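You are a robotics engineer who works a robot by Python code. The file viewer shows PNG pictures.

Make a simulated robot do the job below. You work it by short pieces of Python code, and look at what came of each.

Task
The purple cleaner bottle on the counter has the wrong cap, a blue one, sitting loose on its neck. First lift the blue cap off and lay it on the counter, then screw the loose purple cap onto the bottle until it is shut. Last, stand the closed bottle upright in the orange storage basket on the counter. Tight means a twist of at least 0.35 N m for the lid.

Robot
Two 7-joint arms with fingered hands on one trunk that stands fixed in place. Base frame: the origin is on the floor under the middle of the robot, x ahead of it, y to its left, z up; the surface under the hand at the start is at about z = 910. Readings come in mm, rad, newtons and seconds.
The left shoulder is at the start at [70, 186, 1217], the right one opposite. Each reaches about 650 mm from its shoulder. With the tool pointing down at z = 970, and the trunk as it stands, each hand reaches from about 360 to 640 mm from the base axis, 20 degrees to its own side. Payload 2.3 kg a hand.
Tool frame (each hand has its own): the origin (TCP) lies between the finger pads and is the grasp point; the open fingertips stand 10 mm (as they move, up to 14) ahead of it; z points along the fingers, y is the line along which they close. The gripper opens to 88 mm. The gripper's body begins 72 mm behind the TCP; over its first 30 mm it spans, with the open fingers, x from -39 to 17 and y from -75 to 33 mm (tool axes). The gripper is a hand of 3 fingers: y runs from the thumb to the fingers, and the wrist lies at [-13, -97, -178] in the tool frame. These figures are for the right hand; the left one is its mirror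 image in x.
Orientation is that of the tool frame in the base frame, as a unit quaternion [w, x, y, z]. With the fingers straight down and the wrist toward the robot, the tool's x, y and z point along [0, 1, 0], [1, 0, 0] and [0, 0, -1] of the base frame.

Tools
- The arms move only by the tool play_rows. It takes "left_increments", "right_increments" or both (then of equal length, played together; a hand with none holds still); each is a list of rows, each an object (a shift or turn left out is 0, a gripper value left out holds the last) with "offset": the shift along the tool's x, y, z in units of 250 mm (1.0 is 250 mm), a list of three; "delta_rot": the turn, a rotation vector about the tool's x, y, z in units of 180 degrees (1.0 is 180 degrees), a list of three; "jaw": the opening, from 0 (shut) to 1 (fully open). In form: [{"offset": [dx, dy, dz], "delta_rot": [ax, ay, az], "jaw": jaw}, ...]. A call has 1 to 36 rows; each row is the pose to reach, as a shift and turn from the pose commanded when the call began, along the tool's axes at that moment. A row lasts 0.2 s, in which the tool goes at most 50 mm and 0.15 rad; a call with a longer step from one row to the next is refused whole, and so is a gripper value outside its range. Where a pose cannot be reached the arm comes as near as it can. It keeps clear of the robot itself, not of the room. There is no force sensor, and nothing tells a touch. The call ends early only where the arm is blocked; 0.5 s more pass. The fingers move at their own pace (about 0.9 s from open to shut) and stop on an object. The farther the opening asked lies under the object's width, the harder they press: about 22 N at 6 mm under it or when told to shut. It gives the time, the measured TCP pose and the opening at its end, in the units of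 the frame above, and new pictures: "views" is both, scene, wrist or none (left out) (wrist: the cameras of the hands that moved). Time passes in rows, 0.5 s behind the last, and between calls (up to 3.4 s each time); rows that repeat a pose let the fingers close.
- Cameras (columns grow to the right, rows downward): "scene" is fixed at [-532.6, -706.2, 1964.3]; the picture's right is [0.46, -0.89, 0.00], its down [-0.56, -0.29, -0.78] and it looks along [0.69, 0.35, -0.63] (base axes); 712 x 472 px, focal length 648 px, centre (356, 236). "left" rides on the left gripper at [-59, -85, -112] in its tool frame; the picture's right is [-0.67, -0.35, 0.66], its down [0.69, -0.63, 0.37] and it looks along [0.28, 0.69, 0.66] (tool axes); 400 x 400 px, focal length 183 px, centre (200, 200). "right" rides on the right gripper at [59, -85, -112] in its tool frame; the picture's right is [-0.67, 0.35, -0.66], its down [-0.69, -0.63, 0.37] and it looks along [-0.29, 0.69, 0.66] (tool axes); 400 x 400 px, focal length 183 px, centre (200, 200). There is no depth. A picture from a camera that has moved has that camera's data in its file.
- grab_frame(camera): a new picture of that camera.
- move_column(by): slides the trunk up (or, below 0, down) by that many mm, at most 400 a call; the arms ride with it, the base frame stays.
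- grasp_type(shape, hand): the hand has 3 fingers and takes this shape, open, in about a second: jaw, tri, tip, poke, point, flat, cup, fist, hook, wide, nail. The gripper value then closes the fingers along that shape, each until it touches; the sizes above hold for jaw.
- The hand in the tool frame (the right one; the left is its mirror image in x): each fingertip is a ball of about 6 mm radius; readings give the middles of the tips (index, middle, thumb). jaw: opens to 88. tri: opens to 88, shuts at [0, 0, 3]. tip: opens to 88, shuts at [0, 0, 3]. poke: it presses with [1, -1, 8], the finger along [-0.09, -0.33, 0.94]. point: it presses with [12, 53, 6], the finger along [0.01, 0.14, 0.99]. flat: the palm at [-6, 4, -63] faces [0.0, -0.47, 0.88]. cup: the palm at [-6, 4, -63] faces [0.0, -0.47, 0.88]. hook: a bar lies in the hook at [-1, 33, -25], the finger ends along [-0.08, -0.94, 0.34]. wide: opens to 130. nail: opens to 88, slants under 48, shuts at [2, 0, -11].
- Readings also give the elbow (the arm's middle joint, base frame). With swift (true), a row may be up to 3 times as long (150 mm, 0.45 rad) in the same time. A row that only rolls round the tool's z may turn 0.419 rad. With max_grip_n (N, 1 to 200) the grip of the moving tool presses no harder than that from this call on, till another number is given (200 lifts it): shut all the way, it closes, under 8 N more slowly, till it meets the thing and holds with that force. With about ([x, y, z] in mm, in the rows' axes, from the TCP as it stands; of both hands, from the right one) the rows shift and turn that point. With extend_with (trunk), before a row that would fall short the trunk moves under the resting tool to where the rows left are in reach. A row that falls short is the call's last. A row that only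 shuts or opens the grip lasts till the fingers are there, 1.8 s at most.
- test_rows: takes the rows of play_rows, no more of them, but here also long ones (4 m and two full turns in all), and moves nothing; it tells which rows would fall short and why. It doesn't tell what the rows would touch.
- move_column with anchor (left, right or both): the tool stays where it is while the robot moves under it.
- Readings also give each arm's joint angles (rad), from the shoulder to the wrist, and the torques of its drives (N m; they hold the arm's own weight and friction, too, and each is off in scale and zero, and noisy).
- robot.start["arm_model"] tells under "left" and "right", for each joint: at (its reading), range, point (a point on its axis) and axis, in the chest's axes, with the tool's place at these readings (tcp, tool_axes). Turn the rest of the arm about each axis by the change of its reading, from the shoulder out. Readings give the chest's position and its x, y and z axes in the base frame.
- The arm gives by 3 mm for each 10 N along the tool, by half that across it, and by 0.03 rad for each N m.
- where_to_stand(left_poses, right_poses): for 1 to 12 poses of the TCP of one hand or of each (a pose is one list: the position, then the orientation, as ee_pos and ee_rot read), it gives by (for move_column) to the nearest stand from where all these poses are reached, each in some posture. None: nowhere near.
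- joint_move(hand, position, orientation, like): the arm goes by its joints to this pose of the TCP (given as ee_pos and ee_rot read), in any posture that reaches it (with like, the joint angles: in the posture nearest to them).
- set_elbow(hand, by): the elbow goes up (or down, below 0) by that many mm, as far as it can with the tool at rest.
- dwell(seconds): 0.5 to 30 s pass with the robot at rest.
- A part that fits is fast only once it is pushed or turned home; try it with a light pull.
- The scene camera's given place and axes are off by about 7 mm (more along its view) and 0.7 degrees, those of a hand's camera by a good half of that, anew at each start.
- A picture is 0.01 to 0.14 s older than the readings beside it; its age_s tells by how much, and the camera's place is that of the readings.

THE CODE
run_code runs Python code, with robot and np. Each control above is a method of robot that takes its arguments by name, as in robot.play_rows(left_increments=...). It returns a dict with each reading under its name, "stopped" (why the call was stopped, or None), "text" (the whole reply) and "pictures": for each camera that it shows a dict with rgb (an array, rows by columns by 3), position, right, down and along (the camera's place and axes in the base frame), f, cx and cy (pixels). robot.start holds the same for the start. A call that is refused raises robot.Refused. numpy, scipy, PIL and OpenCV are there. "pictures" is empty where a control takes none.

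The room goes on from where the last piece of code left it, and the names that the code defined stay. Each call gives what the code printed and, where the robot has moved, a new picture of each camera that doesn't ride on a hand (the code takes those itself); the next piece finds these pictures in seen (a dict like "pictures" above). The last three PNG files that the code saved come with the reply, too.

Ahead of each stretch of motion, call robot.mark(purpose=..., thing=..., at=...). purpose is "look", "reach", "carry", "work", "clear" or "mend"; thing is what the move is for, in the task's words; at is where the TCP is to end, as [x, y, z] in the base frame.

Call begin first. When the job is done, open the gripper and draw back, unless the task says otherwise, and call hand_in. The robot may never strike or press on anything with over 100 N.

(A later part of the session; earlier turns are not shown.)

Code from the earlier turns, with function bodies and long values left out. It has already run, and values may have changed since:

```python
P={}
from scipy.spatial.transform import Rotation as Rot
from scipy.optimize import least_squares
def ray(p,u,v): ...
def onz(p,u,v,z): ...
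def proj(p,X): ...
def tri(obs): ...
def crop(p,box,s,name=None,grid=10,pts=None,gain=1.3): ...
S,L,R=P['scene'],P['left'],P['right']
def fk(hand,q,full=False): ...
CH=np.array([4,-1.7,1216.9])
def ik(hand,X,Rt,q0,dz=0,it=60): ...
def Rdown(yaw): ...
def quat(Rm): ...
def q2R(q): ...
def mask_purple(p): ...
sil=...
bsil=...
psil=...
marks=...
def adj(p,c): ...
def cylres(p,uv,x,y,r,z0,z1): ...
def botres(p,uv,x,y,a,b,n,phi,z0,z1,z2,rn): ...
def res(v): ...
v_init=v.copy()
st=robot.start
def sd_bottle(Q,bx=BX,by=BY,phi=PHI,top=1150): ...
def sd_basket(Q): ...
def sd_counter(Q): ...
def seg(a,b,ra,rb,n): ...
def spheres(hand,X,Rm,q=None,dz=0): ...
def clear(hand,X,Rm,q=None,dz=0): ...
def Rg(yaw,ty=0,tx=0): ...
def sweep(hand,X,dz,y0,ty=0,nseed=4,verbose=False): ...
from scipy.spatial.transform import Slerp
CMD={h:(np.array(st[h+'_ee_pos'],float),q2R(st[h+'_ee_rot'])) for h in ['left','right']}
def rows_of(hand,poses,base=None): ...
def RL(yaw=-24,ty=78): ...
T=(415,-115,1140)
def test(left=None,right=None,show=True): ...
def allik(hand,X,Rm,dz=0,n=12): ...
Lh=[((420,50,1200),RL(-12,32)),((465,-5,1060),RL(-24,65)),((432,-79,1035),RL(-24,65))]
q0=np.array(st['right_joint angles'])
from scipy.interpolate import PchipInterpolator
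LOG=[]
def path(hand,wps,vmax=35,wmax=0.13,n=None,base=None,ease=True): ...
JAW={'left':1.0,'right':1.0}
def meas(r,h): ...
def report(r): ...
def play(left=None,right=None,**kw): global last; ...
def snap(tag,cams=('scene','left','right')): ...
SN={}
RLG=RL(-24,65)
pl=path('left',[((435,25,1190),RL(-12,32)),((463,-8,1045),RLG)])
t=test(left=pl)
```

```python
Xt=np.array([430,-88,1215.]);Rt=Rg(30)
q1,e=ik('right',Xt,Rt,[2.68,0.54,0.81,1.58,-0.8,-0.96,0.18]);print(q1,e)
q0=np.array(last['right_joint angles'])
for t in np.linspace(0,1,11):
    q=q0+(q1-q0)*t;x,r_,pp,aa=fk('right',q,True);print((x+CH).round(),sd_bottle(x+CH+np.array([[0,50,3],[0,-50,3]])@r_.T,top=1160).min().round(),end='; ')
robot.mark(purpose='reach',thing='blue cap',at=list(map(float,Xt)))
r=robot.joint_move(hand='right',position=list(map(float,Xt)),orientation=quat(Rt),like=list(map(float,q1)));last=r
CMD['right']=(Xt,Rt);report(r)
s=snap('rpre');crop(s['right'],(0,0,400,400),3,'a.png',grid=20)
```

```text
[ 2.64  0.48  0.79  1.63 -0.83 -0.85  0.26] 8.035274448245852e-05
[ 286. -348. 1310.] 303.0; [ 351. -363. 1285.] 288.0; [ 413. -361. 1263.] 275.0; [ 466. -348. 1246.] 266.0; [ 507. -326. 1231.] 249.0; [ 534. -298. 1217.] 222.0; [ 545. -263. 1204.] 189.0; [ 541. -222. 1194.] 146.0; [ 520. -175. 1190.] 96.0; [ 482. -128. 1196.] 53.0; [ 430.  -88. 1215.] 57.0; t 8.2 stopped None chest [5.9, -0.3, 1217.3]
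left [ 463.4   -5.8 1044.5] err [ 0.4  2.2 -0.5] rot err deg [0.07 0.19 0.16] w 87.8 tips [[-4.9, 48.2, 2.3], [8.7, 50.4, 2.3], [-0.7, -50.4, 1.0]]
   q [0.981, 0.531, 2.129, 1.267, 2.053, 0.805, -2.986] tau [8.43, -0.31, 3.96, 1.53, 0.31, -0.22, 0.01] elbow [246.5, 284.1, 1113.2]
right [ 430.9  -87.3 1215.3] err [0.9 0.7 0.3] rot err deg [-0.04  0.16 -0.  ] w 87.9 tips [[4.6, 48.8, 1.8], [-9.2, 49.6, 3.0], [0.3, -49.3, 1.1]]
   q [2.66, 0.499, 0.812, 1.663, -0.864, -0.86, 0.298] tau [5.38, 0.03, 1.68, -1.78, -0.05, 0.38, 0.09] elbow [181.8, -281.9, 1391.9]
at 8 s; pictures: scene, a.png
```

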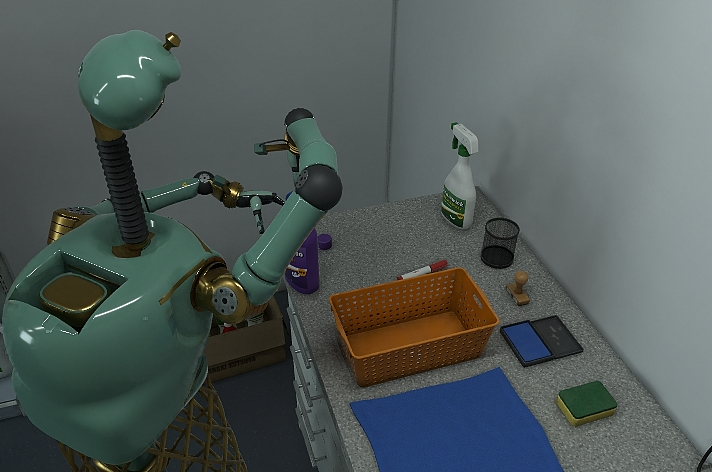

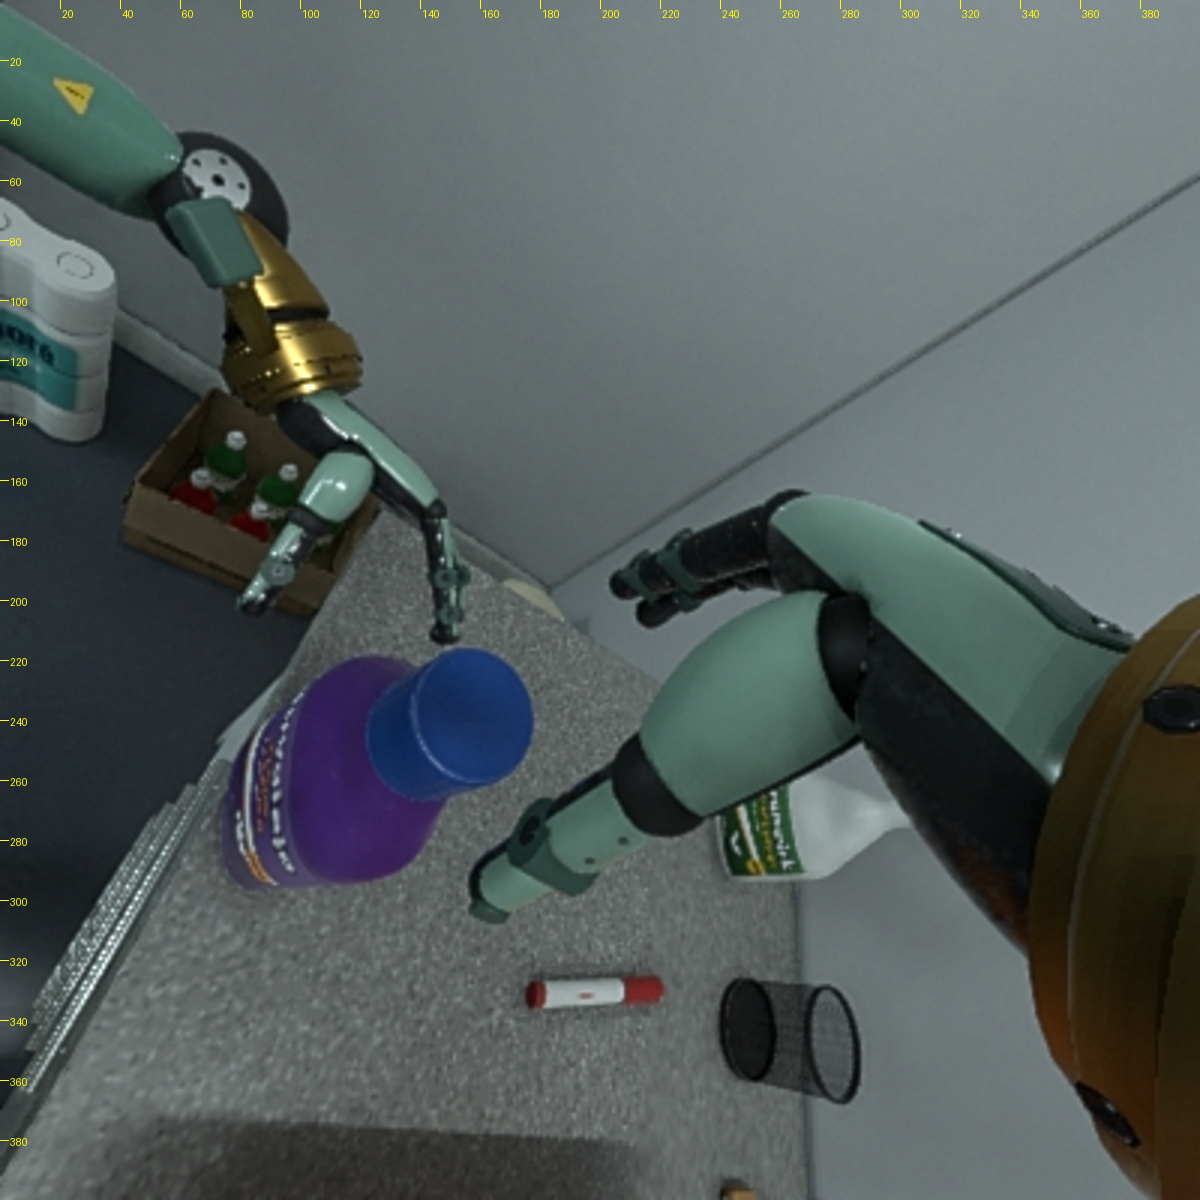

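```python
G=((432,-79,1035),RLG);ASIDE=((350,20,1050),RLG);BACK=((415,-115,1035),RLG)
Lseq=[G,G,ASIDE,ASIDE,ASIDE,ASIDE,ASIDE,ASIDE,BACK]
Rseq=[((432,-79,1140),Rg(30)),((432,-79,1195),Rg(30)),((530,-150,1080),Rg(15)),((545,-160,930),Rg(10)),((560,-110,990),Rg(10)),((576,-60,923),Rg(10)),((560,-65,1000),Rg(10)),((490,-115,1190),Rg(60)),((415,-115,1180),Rg(120)),(T,Rg(120))]+[(T,Rg(y)) for y in [80,40,20,0,-20,-40,-60,-80,-100]]
test(Lseq,Rseq)
s=SN['rpre']
crop(s['right'],(65,165,185,305),8,'a.png');crop(s['left'],(180,90,400,330),5,'b.png');crop(s['right'],(150,170,300,375),6,'c.png');
```

```text
every row is in reach
at 8 s; pictures: scene, a.png, b.png, c.png
```

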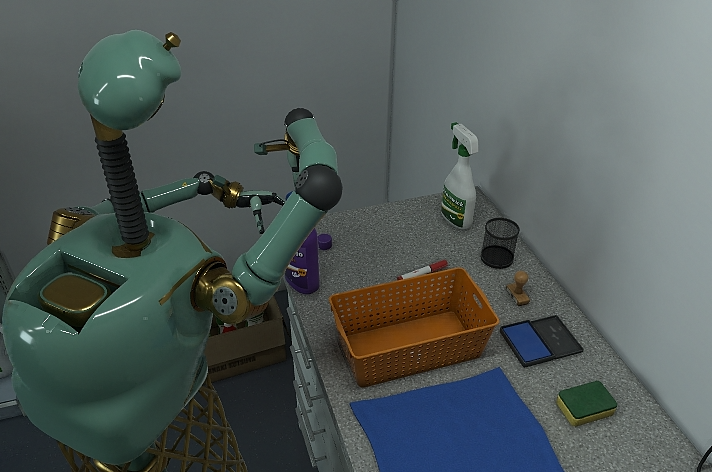

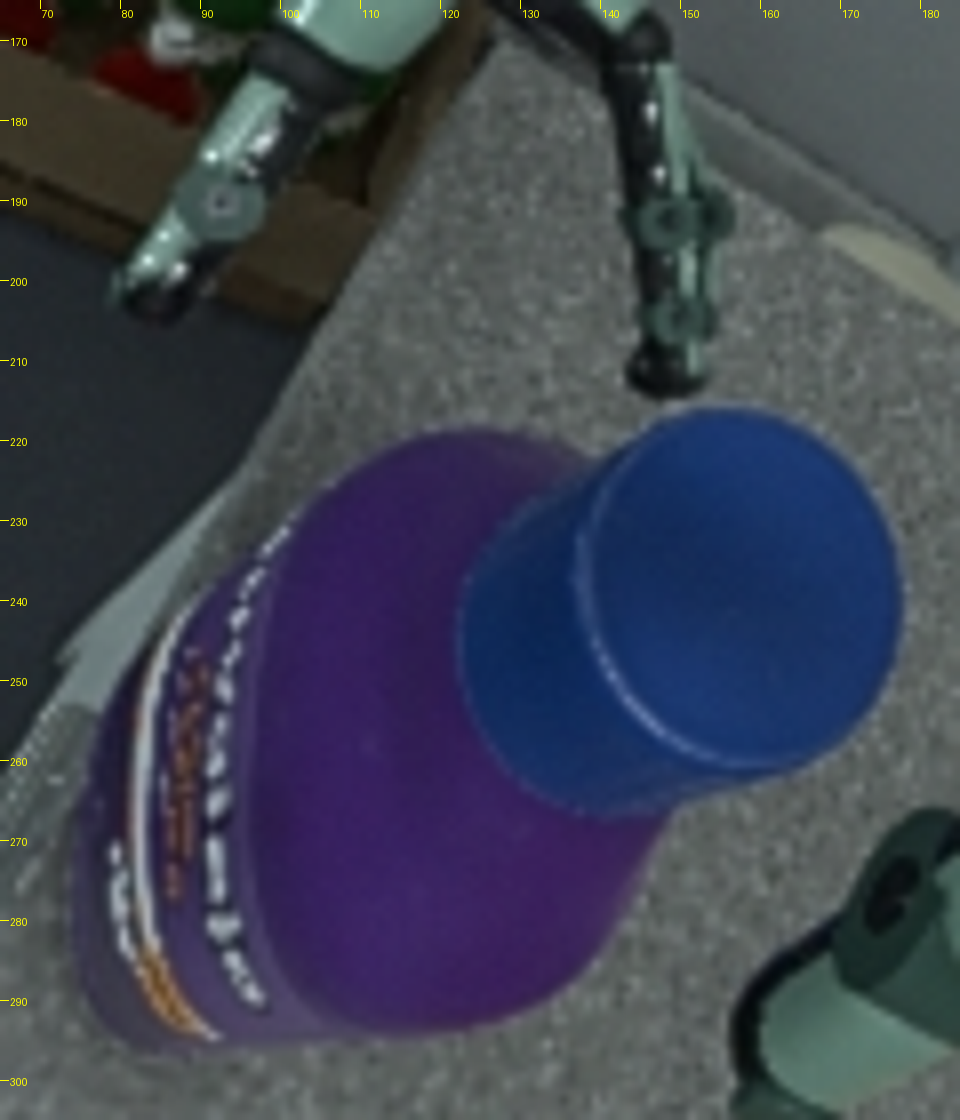

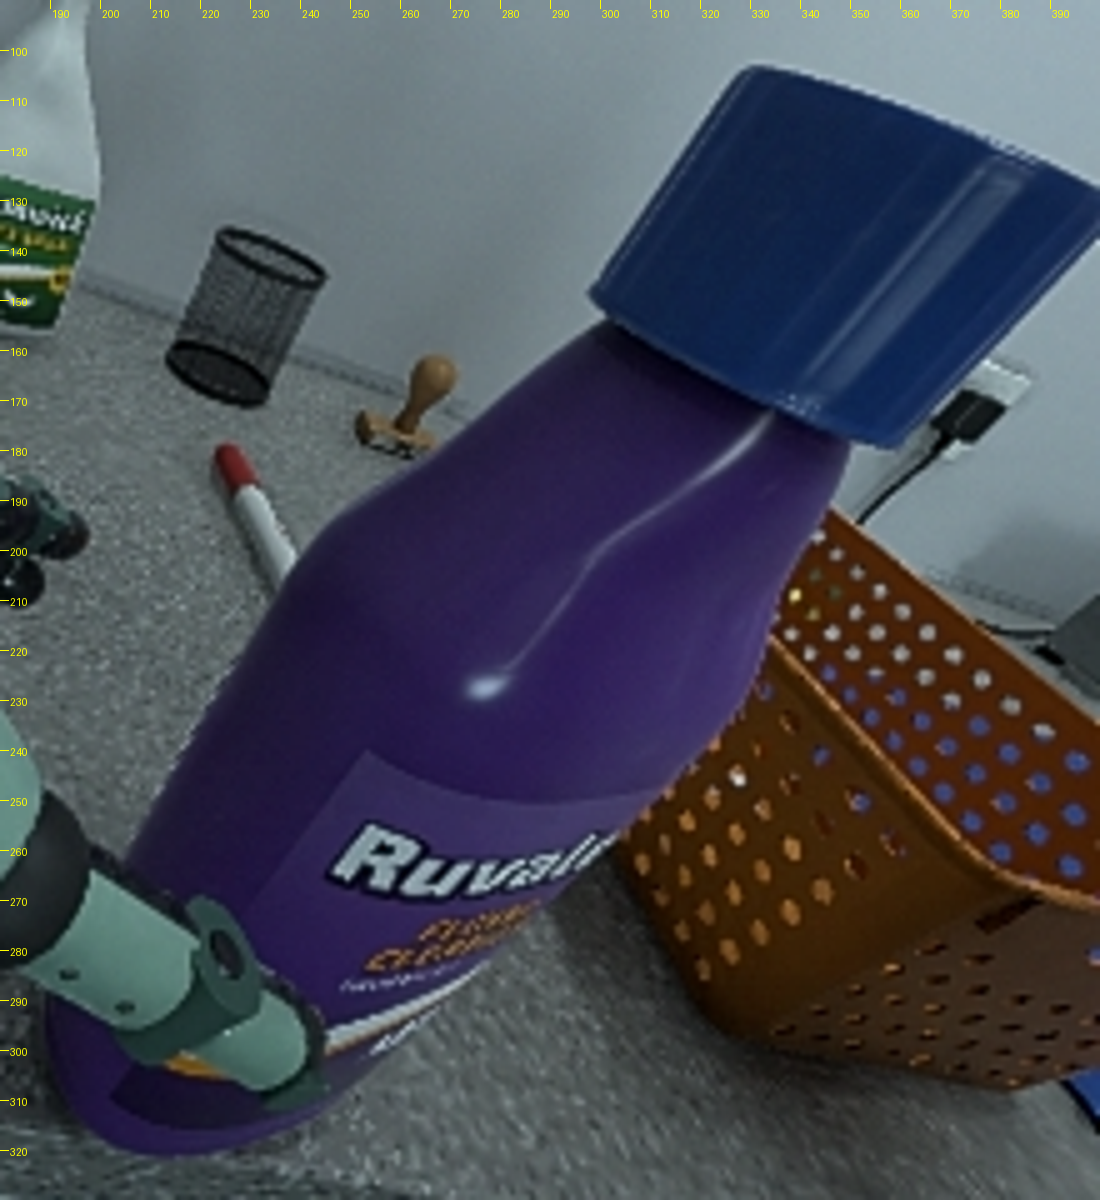

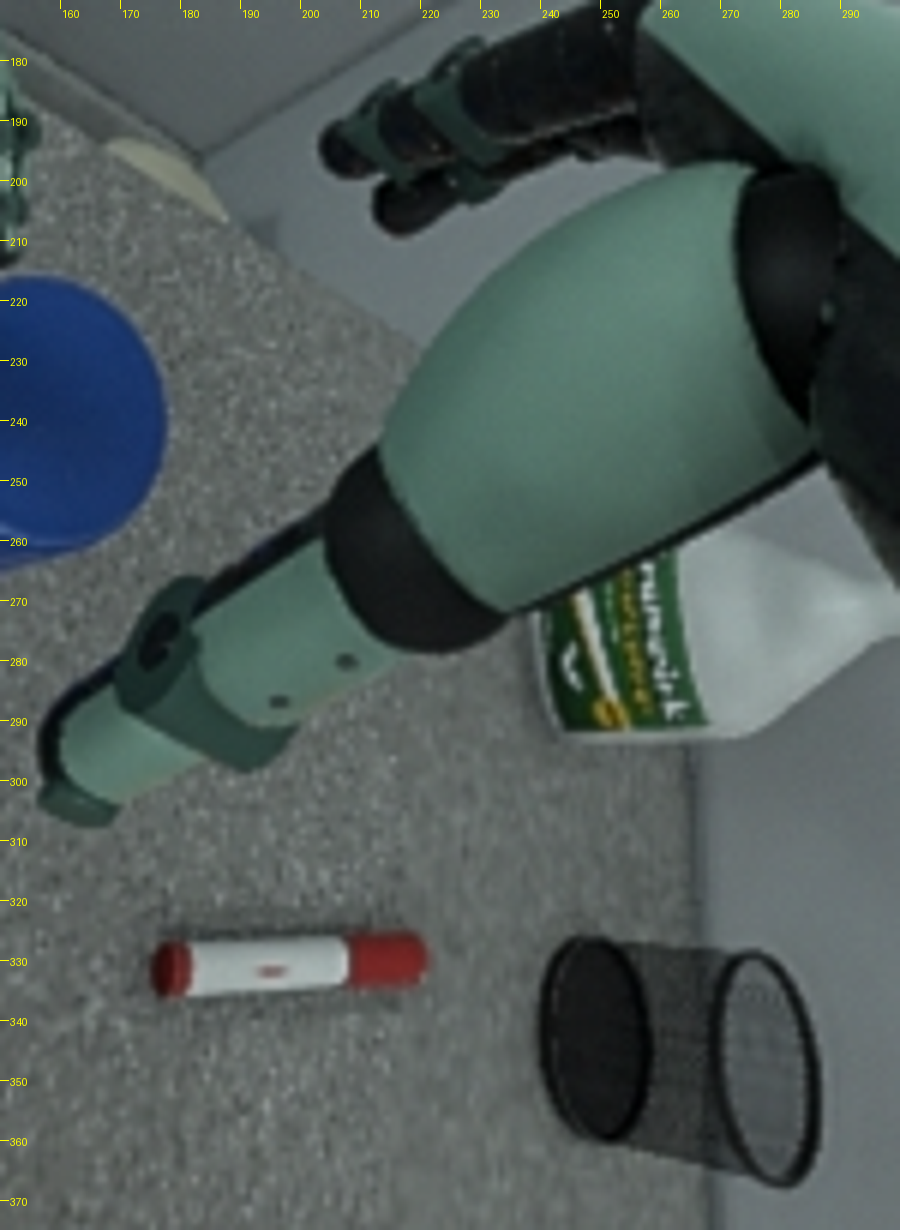

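```python
def hadj(p,c,e=np.zeros(6)):
    X,Rm=p['hand']
    return adj(p,np.r_[Rm@c[:3]+e[:3],Rm@c[3:6]+e[3:6]])
L2=SN['rpre']['left'];R2=SN['rpre']['right']
sil['R2']=[(65+x/8,165+y/8) for x,y in [(560,445),(470,427),(390,448),(320,495),(250,555),(180,615),(125,685),(90,765),(72,880),(80,975),(115,1035),(180,1050),(280,1043),(400,1037),(500,1020),(570,980),(630,895),(670,820)]]
bsil['R2']=[(65+x/8,165+y/8) for x,y in [(725,406),(810,430),(875,500),(903,600),(880,700),(820,755),(750,783),(680,805),(605,817),(530,790),(475,720),(457,630),(480,545),(540,493),(610,452),(660,422)]]
sil['L2']=[(180+x/5,90+y/5) for x,y in [(600,323),(520,385),(440,448),(335,518),(290,572),(220,690),(140,830),(46,1020),(60,1090),(110,1142),(190,1155),(270,1138),(340,1095),(440,1010),(540,915),(630,825),(720,735),(762,660),(800,570),(848,460)]]
bsil['L2']=[(180+x/5,90+y/5) for x,y in [(750,68),(700,130),(650,205),(595,285),(640,333),(720,380),(800,418),(885,447),(950,390),(1020,313),(1090,237),(830,80),(950,120),(1060,168)]]
marks2=[dict(m) for m in marks]
marks2[0]['R2']=(150+165/6,170+968/6);marks2[1]['R2']=(150+422/6,170+959/6);marks2[1]['L2']=(180+227/5,90+450/5)
marks2[7]['L2']=(180+434/5,90+377/5);marks2[8]['L2']=(180+218/5,90+374/5);marks2[8]['R2']=(150+595/6,170+1038/6)
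marks2[6]['R2']=(65+495/8,165+48/8)
tipobs={'right':[(0,(208.0,194.7)),(1,(217,204.2))],'left':[(0,(192.4,197)),(1,(183.6,206.4))]}
views={'L':(L,'left'),'R':(R,'right'),'L2':(L2,'left'),'R2':(R2,'right')}
def cams(v):
    C={'S':adj(S,v[0:6])}
    for i,(k,(p,h)) in enumerate(views.items()):
        C[k]=hadj(p,v[6:12] if h=='left' else v[12:18],v[37+6*i:43+6*i])
    return C
def res2(v):
    C=cams(v)
    r=[v[0:3]/6,v[3:6]/0.008,v[6:9]/3,v[9:12]/0.005,v[12:15]/3,v[15:18]/0.005,(v[37:].reshape(-1,6)/[.7,.7,.7,.0015,.0015,.0015]).ravel(),v[35:37]/2]
    x,y,a,b,n,phi,z0,z1,z2,rn,br,bz0,bz1,px,py,pr,ph=v[18:35]
    for k in C:
        r.append(botres(C[k],sil[k],x,y,a,b,n,phi,z0,z1,z2,rn)/0.9)
        r.append(cylres(C[k],bsil[k],x+v[35],y+v[36],br,bz0,bz1)/0.6)
        if k in psil: r.append(cylres(C[k],psil[k],px,py,pr,z0,z0+ph)/0.5)
    for j,m in enumerate(marks2):
        obs=[(C[k],*m[k]) for k in m];X,_=tri(obs)
        for p,u,w in obs: r.append((proj(p,X)-[u,w])/0.8)
        if j in(5,6): r.append([(X[2]-z0)/3])
    for h,p,c in [('left',L2,v[6:12]),('right',R2,v[12:18])]:
        pc=hadj(p,c)
        for i,uv in tipobs[h]: r.append((proj(pc,p['hand'][0]+p['hand'][1]@p['tips'][i])-uv)/0.8)
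    for i,uv in [(2,(85,201.3)),(0,(147.5,210.6))]: r.append((proj(C['R2'],L2['hand'][0]+L2['hand'][1]@L2['tips'][i])-uv)/1.2)
    r.append([(z0-910)/4])
    return np.concatenate(r)
v0=np.r_[np.zeros(18),v_init[18:],0,0,np.zeros(24)]
xs=np.r_[np.tile([1,1,1,.002,.002,.002],3),1,1,1,1,.1,.02,np.ones(13),np.tile([1,1,1,.002,.002,.002],4)]
sol=least_squares(res2,v0,x_scale=xs,loss='soft_l1',max_nfev=40)
v=sol.x;print(sol.cost,len(sol.fun));print(v[:18].reshape(3,6)*[1,1,1,57.3,57.3,57.3]);print(v[37:].reshape(-1,6)*[1,1,1,57.3,57.3,57.3])
print(dict(zip('x,y,a,b,n,phi,z0,z1,z2,rn,br,bz0,bz1,px,py,pr,ph,dx,dy'.split(','),map(float,v[18:37].round(2)))))
print(sol.fun[-13:]);v2=v.copy()
cov=np.linalg.inv(sol.jac.T@sol.jac);print(np.sqrt(np.diag(cov))[:37])
cS=v[:6].copy();cH={'left':v[6:12].copy(),'right':v[12:18].copy()}
```

```text
157.67982883415482 302
[[ 1.01 -0.46  0.8   0.01 -0.39 -0.21]
 [-0.1   0.87  0.33  0.   -0.19 -0.19]
 [ 0.59  0.3  -0.88 -0.01 -0.02  0.07]]
[[ 0.5   0.03  0.05 -0.01 -0.05  0.01]
 [-0.02 -0.32  0.07 -0.04 -0.01 -0.05]
 [-0.38 -0.4  -0.23 -0.06  0.2  -0.01]
 [-0.43  0.47  0.19  0.02  0.03 -0.01]]
{'x': 431.64, 'y': -78.54, 'a': 49.72, 'b': 31.68, 'n': 2.51, 'phi': 1.15, 'z0': 911.91, 'z1': 1060.29, 'z2': 1122.29, 'rn': 21.81, 'br': 23.74, 'bz0': 1119.28, 'bz1': 1160.42, 'px': 575.83, 'py': -59.7, 'pr': 18.64, 'ph': 22.05, 'dx': 0.81, 'dy': 0.21}
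[-0.25 -0.45 -1.06 -2.43  0.99 -1.36  0.02 -1.62  0.02 -0.72  1.69  0.66  0.48]
[4.59 4.31 4.74 0.   0.   0.   1.   1.23 1.04 0.   0.   0.   1.02 1.25 1.04 0.   0.   0.   1.02 0.83 0.69 0.84 0.17 0.02 1.93 2.4  1.97 0.86 0.18 1.02 1.04
 2.   1.62 0.88 2.1  0.45 0.46]
at 8 s; pictures: none, as the robot has not moved
```

```python
def rays(p,uv):
    uv=np.asarray(uv,float)
    d=p['along']+np.outer((uv[:,0]-p['cx'])/p['f'],p['right'])+np.outer((uv[:,1]-p['cy'])/p['f'],p['down'])
    return p['position'],d/np.linalg.norm(d,axis=1)[:,None]
def silres(p,uv,sdf,c,ext):
    o,d=rays(p,uv);t0=d@(np.array(c)-o)
    t=t0[:,None]+np.linspace(-ext,ext,41);step=ext/20
    for k in range(3):
        s=sdf(o+d[:,None,:]*t[...,None]);i=s.argmin(1);tb=t[np.arange(len(t)),i];sb=s.min(1)
        t=tb[:,None]+np.linspace(-step,step,21);step/=10
    return sb*p['f']/(tb*(d@p['along']))*(d@p['along'])**0.5/(d@p['along'])
def sdcyl(x,y,r,z0,z1,e=1.0,tx=0,ty=0):
    def f(Q):
        zc=Q[...,2]-(z0+z1)/2;dx=Q[...,0]-x;dy=Q[...,1]-y
        zz=zc+tx*dx+ty*dy
        a=np.hypot(dx-tx*zc,dy-ty*zc)-r+e;b=np.abs(zz)-(z1-z0)/2+e
        return np.minimum(np.maximum(a,b),0)+np.hypot(np.maximum(a,0),np.maximum(b,0))-e
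    return f
def sdbot(x,y,a,b,n,phi,z0,z1,z2,rn):
    def f(Q):
        z=Q[...,2];s=np.clip((z-z1)/(z2-z1),0,1);s=s*s*(3-2*s)
        A=a+(rn-a)*s;B=b+(rn-b)*s;N=n+(2-n)*s
        dx=Q[...,0]-x;dy=Q[...,1]-y;e=dx*np.cos(phi)+dy*np.sin(phi);g_=-dx*np.sin(phi)+dy*np.cos(phi)
        g=(np.abs(e/A)**N+np.abs(g_/B)**N)**(1/N)+1e-9;aa=np.hypot(e,g_)*(1-1/g)+3;bb=np.maximum(z0-z,z-1135)+3
        return np.minimum(np.maximum(aa,bb),0)+np.hypot(np.maximum(aa,0),np.maximum(bb,0))-3
    return f
def cylres(p,uv,x,y,r,z0,z1): return silres(p,uv,sdcyl(x,y,r,z0,z1),(x,y,(z0+z1)/2),45)
def botres(p,uv,*a): return silres(p,uv,sdbot(*a),(a[0],a[1],1020),150)
sol=least_squares(res2,v2,x_scale=xs,loss='soft_l1',max_nfev=60,diff_step=None)
v=sol.x;print(sol.cost,len(sol.fun),sol.nfev);print(v[:18].reshape(3,6)*[1,1,1,57.3,57.3,57.3]);print(v[37:].reshape(-1,6)*[1,1,1,57.3,57.3,57.3])
print(dict(zip('x,y,a,b,n,phi,z0,z1,z2,rn,br,bz0,bz1,px,py,pr,ph,dx,dy'.split(','),map(float,v[18:37].round(2)))))
print(sol.fun[-13:]);v2=v.copy()
cov=np.linalg.inv(sol.jac.T@sol.jac);print(np.sqrt(np.diag(cov))[:37])
cS=v[:6].copy();cH={'left':v[6:12].copy(),'right':v[12:18].copy()}
```

```text
34.60165842224323 302 23
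[[ 1.62 -0.61  0.9  -0.03 -0.49 -0.14]
 [-0.52  0.01 -0.21 -0.32 -0.16 -0.07]
 [ 1.84 -0.49 -2.38 -0.18 -0.15  0.16]]
[[ 0.54  0.01 -0.32 -0.   -0.05  0.02]
 [ 0.05 -0.18  0.11 -0.06 -0.02 -0.01]
 [-0.49  0.53  0.06 -0.01  0.01 -0.04]
 [-0.09 -0.3   0.09  0.01  0.02 -0.02]]
{'x': 431.99, 'y': -78.65, 'a': 49.84, 'b': 31.08, 'n': 2.56, 'phi': 1.16, 'z0': 914.55, 'z1': 1062.58, 'z2': 1132.0, 'rn': 19.59, 'br': 24.2, 'bz0': 1125.25, 'bz1': 1161.25, 'px': 576.87, 'py': -58.87, 'pr': 19.31, 'ph': 21.36, 'dx': 0.28, 'dy': -0.2}
[ 0.33  0.64 -0.41 -1.4   0.14 -0.13 -0.94 -0.55 -0.45 -0.53  1.07  0.77  1.14]
[4.45 3.78 4.28 0.   0.   0.   0.92 1.16 0.92 0.   0.   0.   0.89 1.09 1.01 0.   0.   0.   0.97 0.73 0.51 0.62 0.13 0.01 1.65 2.41 5.52 1.24 0.14 0.95 0.94
 1.81 1.4  0.63 1.86 0.32 0.37]
at 8 s; pictures: none, as the robot has not moved
```

```python
BX,BY,PHI,Z0=432.0,-78.7,1.16,913.5
RLG=RL(np.degrees(PHI)-90,65)
ax=np.array([np.cos(PHI),np.sin(PHI),0])
Gx=np.array([BX,BY,1035])+1.0*ax+0.5*RLG[:,1]
pl=path('left',[(Gx,RLG,0.92)],vmax=16)
Rr=Rg(30);Bc=np.array([BX+0.3,BY-0.2,1147])+Rr@[1.5,0.5,0]
pr=path('right',[(Bc+[0,0,35],Rr,0.9),(Bc,Rr,0.8)],n=len(pl))
pl2=pl+[(Gx,RLG,j) for j in (0.8,0.72,0.66,0.55)]
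print(len(pl),test(pl2,pr))
robot.mark(purpose='reach',thing='purple cleaner bottle and blue cap',at=list(map(float,Bc)))
r=play(left=pl2,right=pr)
s=snap('held');crop(s['left'],(0,0,400,400),3,'a.png',grid=20);crop(s['right'],(0,0,400,400),3,'b.png',grid=20);
```

```text
every row is in reach
7 every row is in reach
t 12.6 stopped None chest [7.4, -2.2, 1217.7]
left [ 431.9  -75.  1034.4] err [-0.96  2.98 -0.6 ] rot err deg [-0.2   0.08 -0.1 ] w 53.4 tips [[-4.3, 34.7, 4.0], [9.2, 36.4, 2.6], [0.4, -33.1, 3.0]]
   q [0.984, 0.457, 1.96, 1.454, 1.843, 0.541, -2.712] tau [8.33, -0.12, 3.6, 2.48, 0.22, -0.24, 0.06] elbow [252.8, 266.9, 1108.3]
right [ 434.5  -77.1 1148.2] err [2.52 0.25 1.2 ] rot err deg [ 0.02  0.26 -0.  ] w 69.8 tips [[5.1, 40.5, 2.4], [-9.1, 41.2, 2.4], [-0.2, -41.8, 3.4]]
   q [2.609, 0.426, 0.663, 1.843, -0.997, -0.564, 0.463] tau [5.53, 0.05, 1.62, -1.76, -0.1, 0.43, 0.1] elbow [191.9, -265.9, 1389.5]
at 13 s; pictures: scene, a.png, b.png
```

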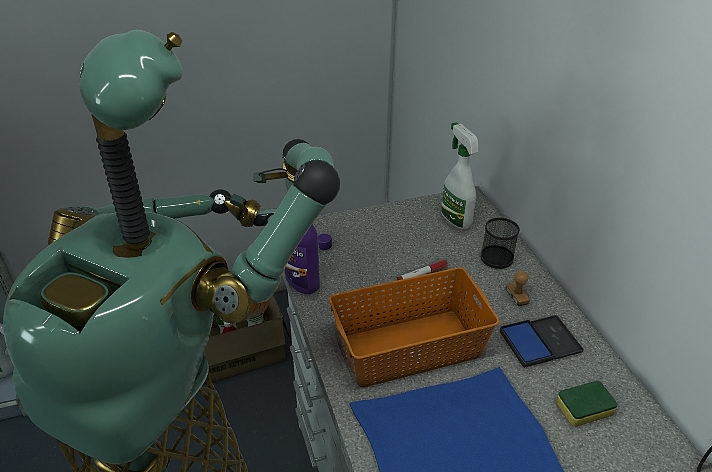

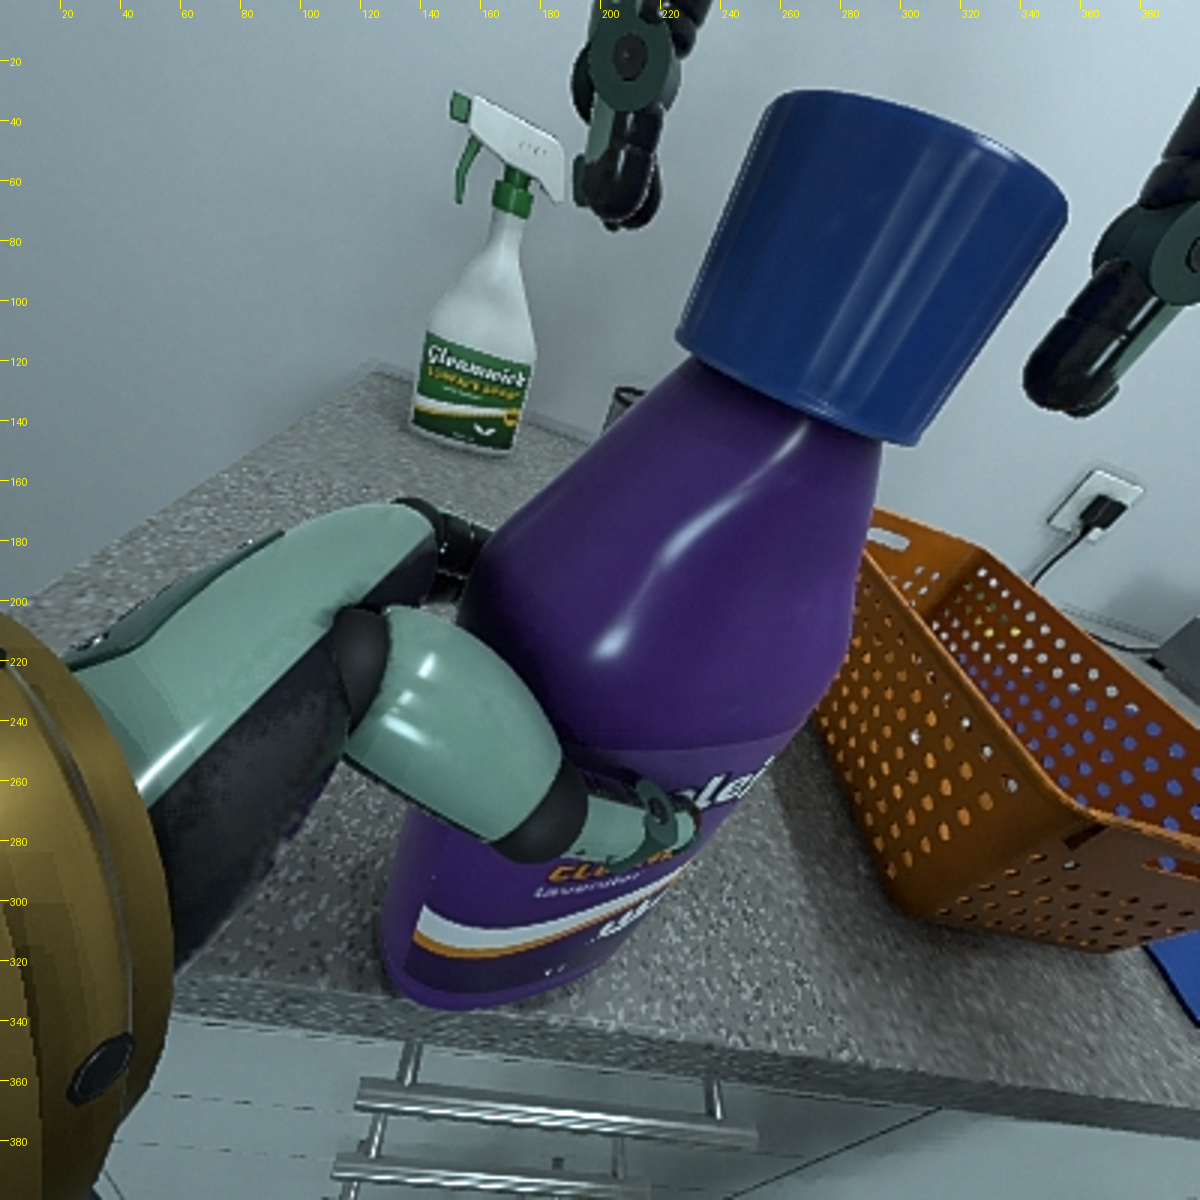

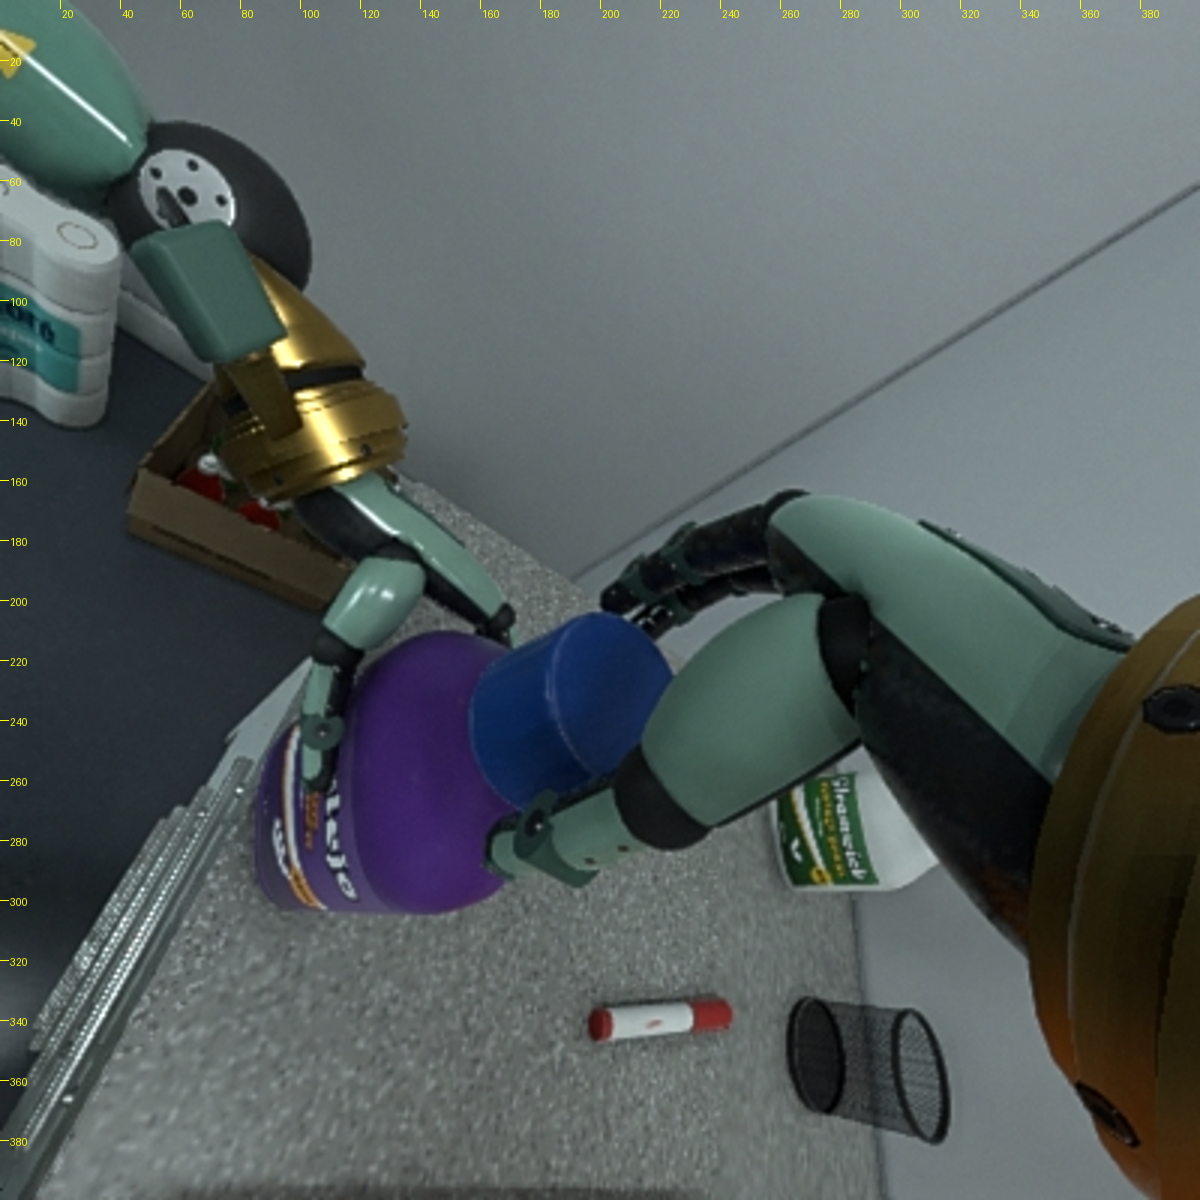

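```python
def H(p,h): return hadj(p,cH[h])
s=SN['held'];Lc=H(s['left'],'left');Rc=H(s['right'],'right')
uL=np.array([(775,100),(745,170),(710,255),(677,332),(700,358),(760,390),(840,425),(910,445),(950,392),(1010,305),(1066,218),(1040,170),(960,122),(880,97),(815,90)])/3
uR=np.array([(600,613),(640,628),(665,660),(560,628),(500,655),(473,700),(478,755),(505,798)])/3
def fitcyl(obs,x0,free=(1,1,0,1,0,0,0)):
    """x0: x,y,r,z0,h,tx,ty"""
    x0=np.array(x0,float);fr=np.array(free,bool)
    def f(a):
        x=x0.copy();x[fr]=a
        return np.concatenate([silres(p,uv,sdcyl(x[0],x[1],x[2],x[3],x[3]+x[4],1.0,x[5],x[6]),(x[0],x[1],x[3]+x[4]/2),45) for p,uv in obs])
    so=least_squares(f,x0[fr],loss='soft_l1',x_scale=np.array([1,1,1,1,1,.03,.03])[fr]);x=x0.copy();x[fr]=so.x
    return x,float(np.sqrt(np.mean(so.fun**2)).round(2))
x0=[432,-79,24.2,1125,36,0,0]
print('L',fitcyl([(Lc,uL)],x0,(1,1,0,1,0,1,1)));print('L',fitcyl([(Lc,uL)],x0));print('R',fitcyl([(Rc,uR)],x0));print('both',fitcyl([(Lc,uL),(Rc,uR)],x0,(1,1,1,1,1,1,1)))
X,Rm=s['right']['hand'];print(X,[proj(Lc,X+Rm@t)*3 for t in s['right']['tips']])
```

```text
L (array([ 432.43,  -79.28,   24.2 , 1124.12,   36.  ,    0.01,   -0.03]), 0.26)
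L (array([ 432.49,  -79.51,   24.2 , 1124.65,   36.  ,    0.  ,    0.  ]), 0.45)
R (array([ 434.14,  -79.33,   24.2 , 1124.21,   36.  ,    0.  ,    0.  ]), 0.54)
both (array([ 432.68,  -79.66,   24.24, 1124.24,   36.13,    0.01,   -0.02]), 0.69)
[ 434.5  -77.1 1148.2] [array([618.85, 161.51]), array([631.71, 175.57]), array([1067.39,  362.28])]
at 13 s; pictures: none, as the robot has not moved
```

```python
robot.mark(purpose='work',thing='blue cap',at=list(map(float,Bc+[0,0,55])))
pr=[(Bc,Rr,j) for j in (0.66,0.56,0.42)]+[(Bc+[0,0,z],Rr,0.42) for z in (0,4,12,24,38,50,55)]
r=play(right=pr)
s=snap('blueoff');crop(s['left'],(0,0,400,400),3,'a.png',grid=20);crop(s['right'],(0,0,400,400),3,'b.png',grid=20);
```

```text
t 15.7 stopped None chest [6.9, -2.3, 1217.7]
left [ 431.6  -75.  1034.5] err [-1.26  2.98 -0.5 ] rot err deg [-0.23 -0.05 -0.01] w 53.4 tips [[-4.3, 34.7, 4.0], [10.5, 35.4, 3.1], [0.4, -33.1, 3.0]]
   q [0.984, 0.457, 1.96, 1.452, 1.845, 0.543, -2.716] tau [8.16, -0.59, 4.08, 2.13, 0.29, -0.2, 0.06] elbow [252.8, 266.9, 1108.3]
right [ 432.2  -77.9 1202.5] err [ 0.22 -0.55  0.5 ] rot err deg [ 0.02  0.26 -0.  ] w 40.9 tips [[4.6, 25.9, 3.4], [-9.6, 26.7, 2.8], [0.3, -27.1, 2.7]]
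   q [2.66, 0.452, 0.777, 1.693, -0.857, -0.789, 0.332] tau [4.72, -0.22, 1.72, -2.07, -0.08, 0.46, 0.07] elbow [184.1, -273.2, 1397.5]
at 16 s; pictures: scene, a.png, b.png
```

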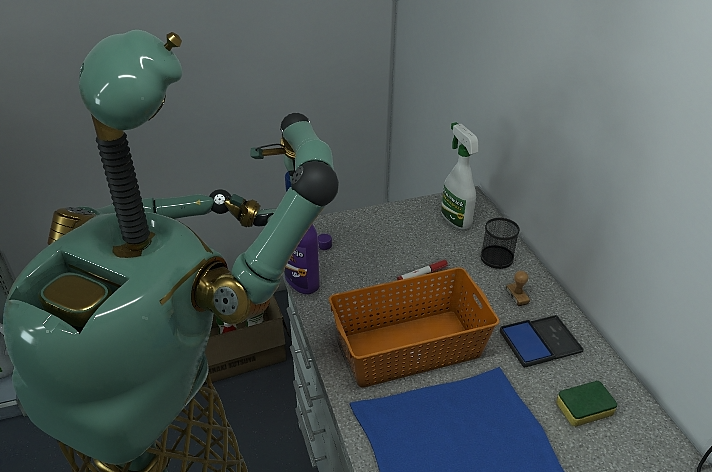

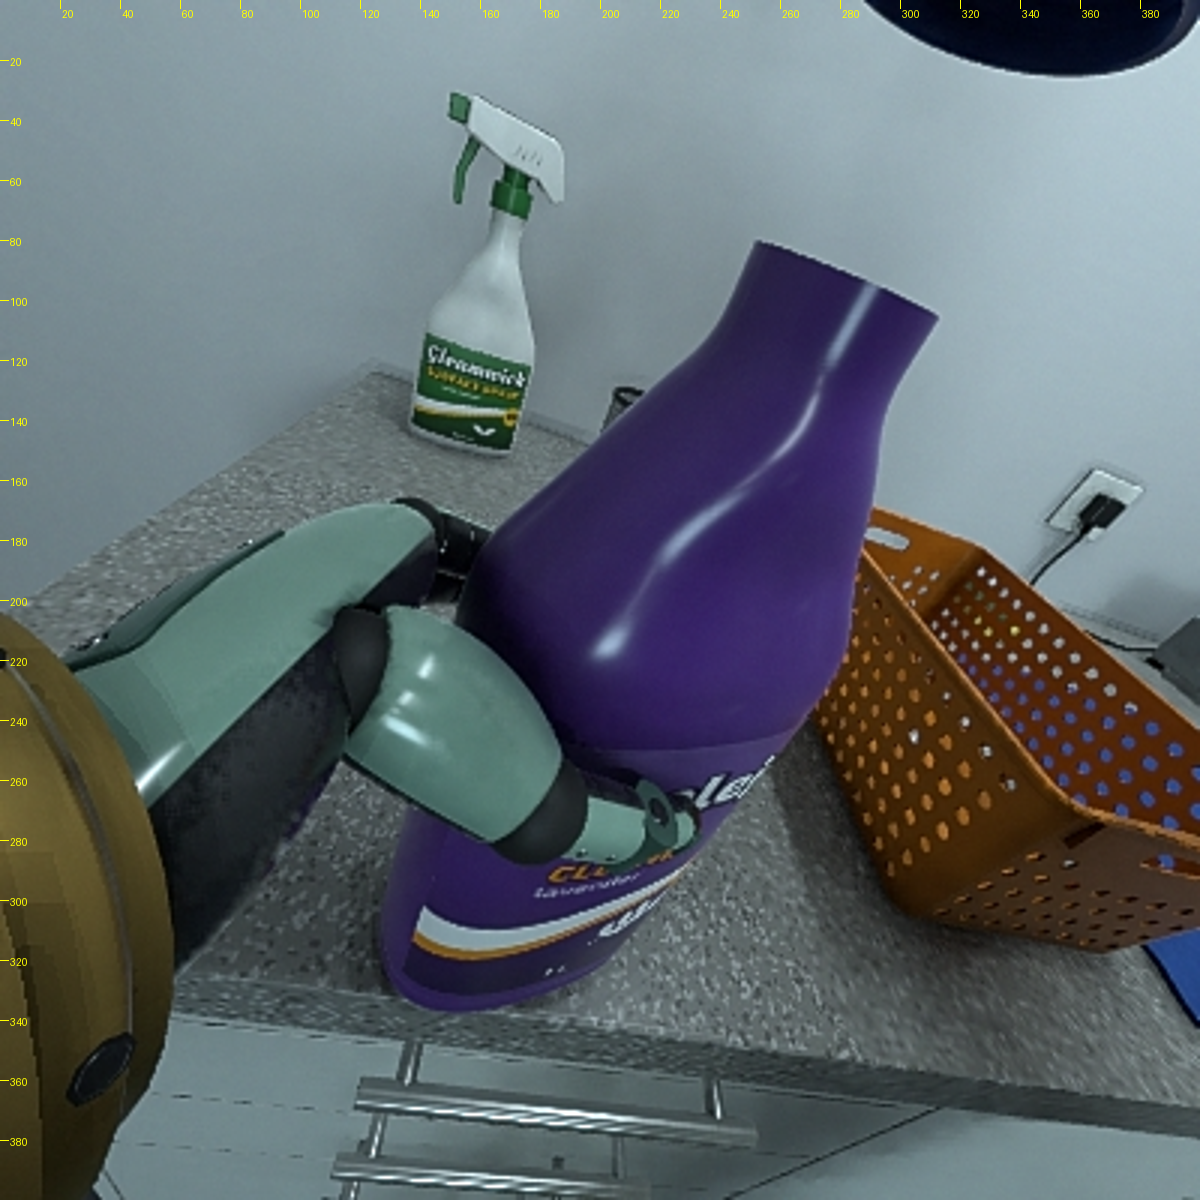

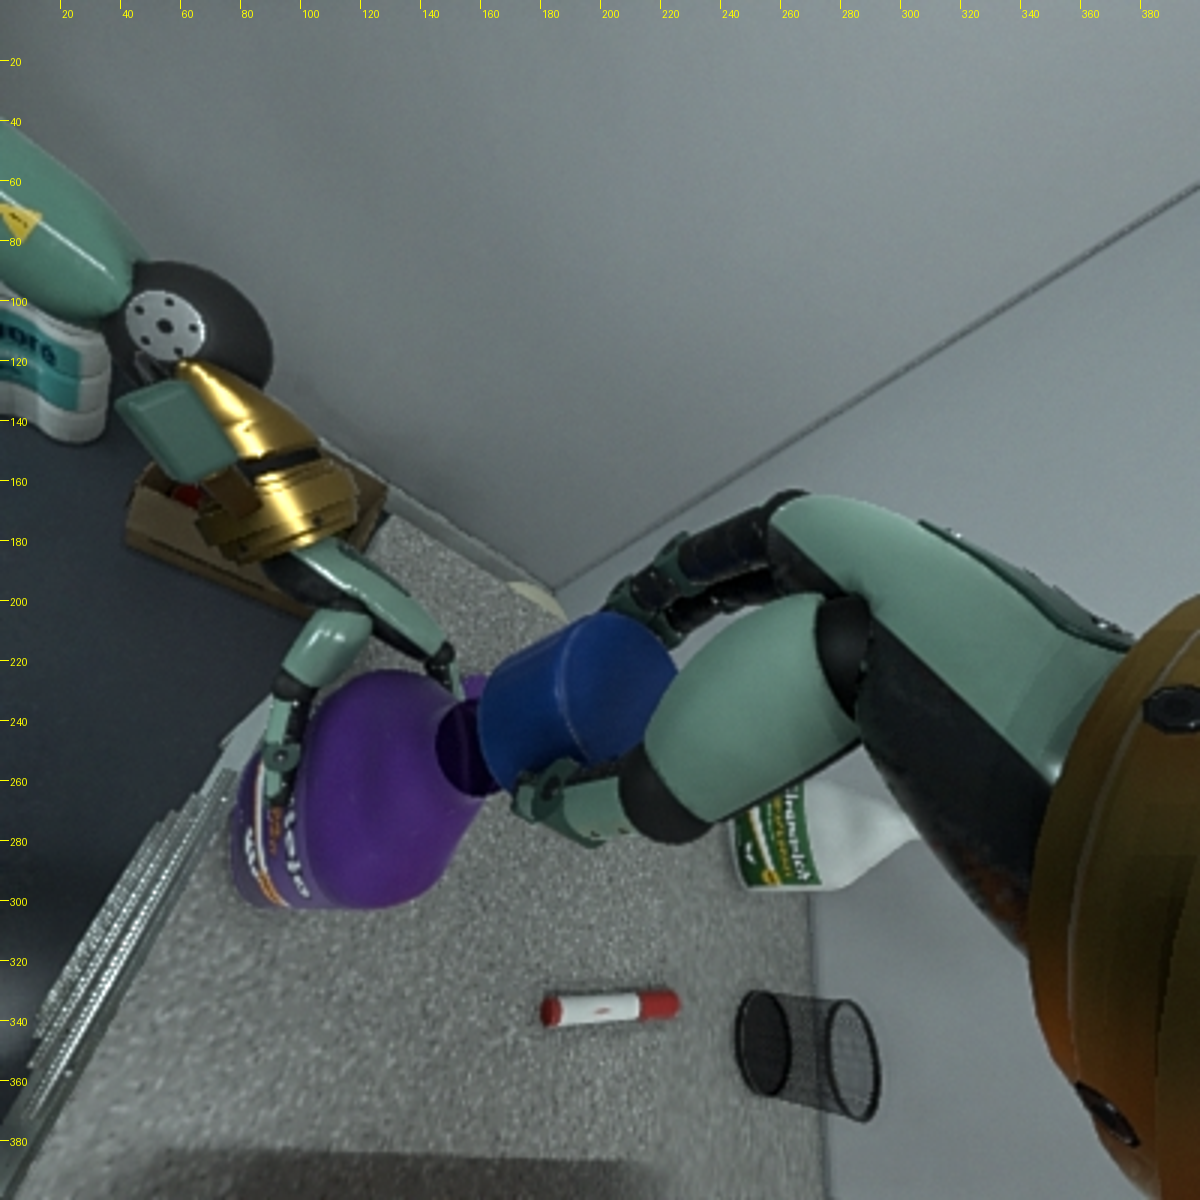

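```python
s=SN['blueoff']
crop(s['right'],(135,190,235,280),10,'a.png',gain=2);crop(s['left'],(220,0,400,160),6,'b.png');crop(SN['held']['right'],(135,190,235,280),10,'c.png',gain=2);
```

```text
at 16 s; pictures: a.png, b.png, c.png
```

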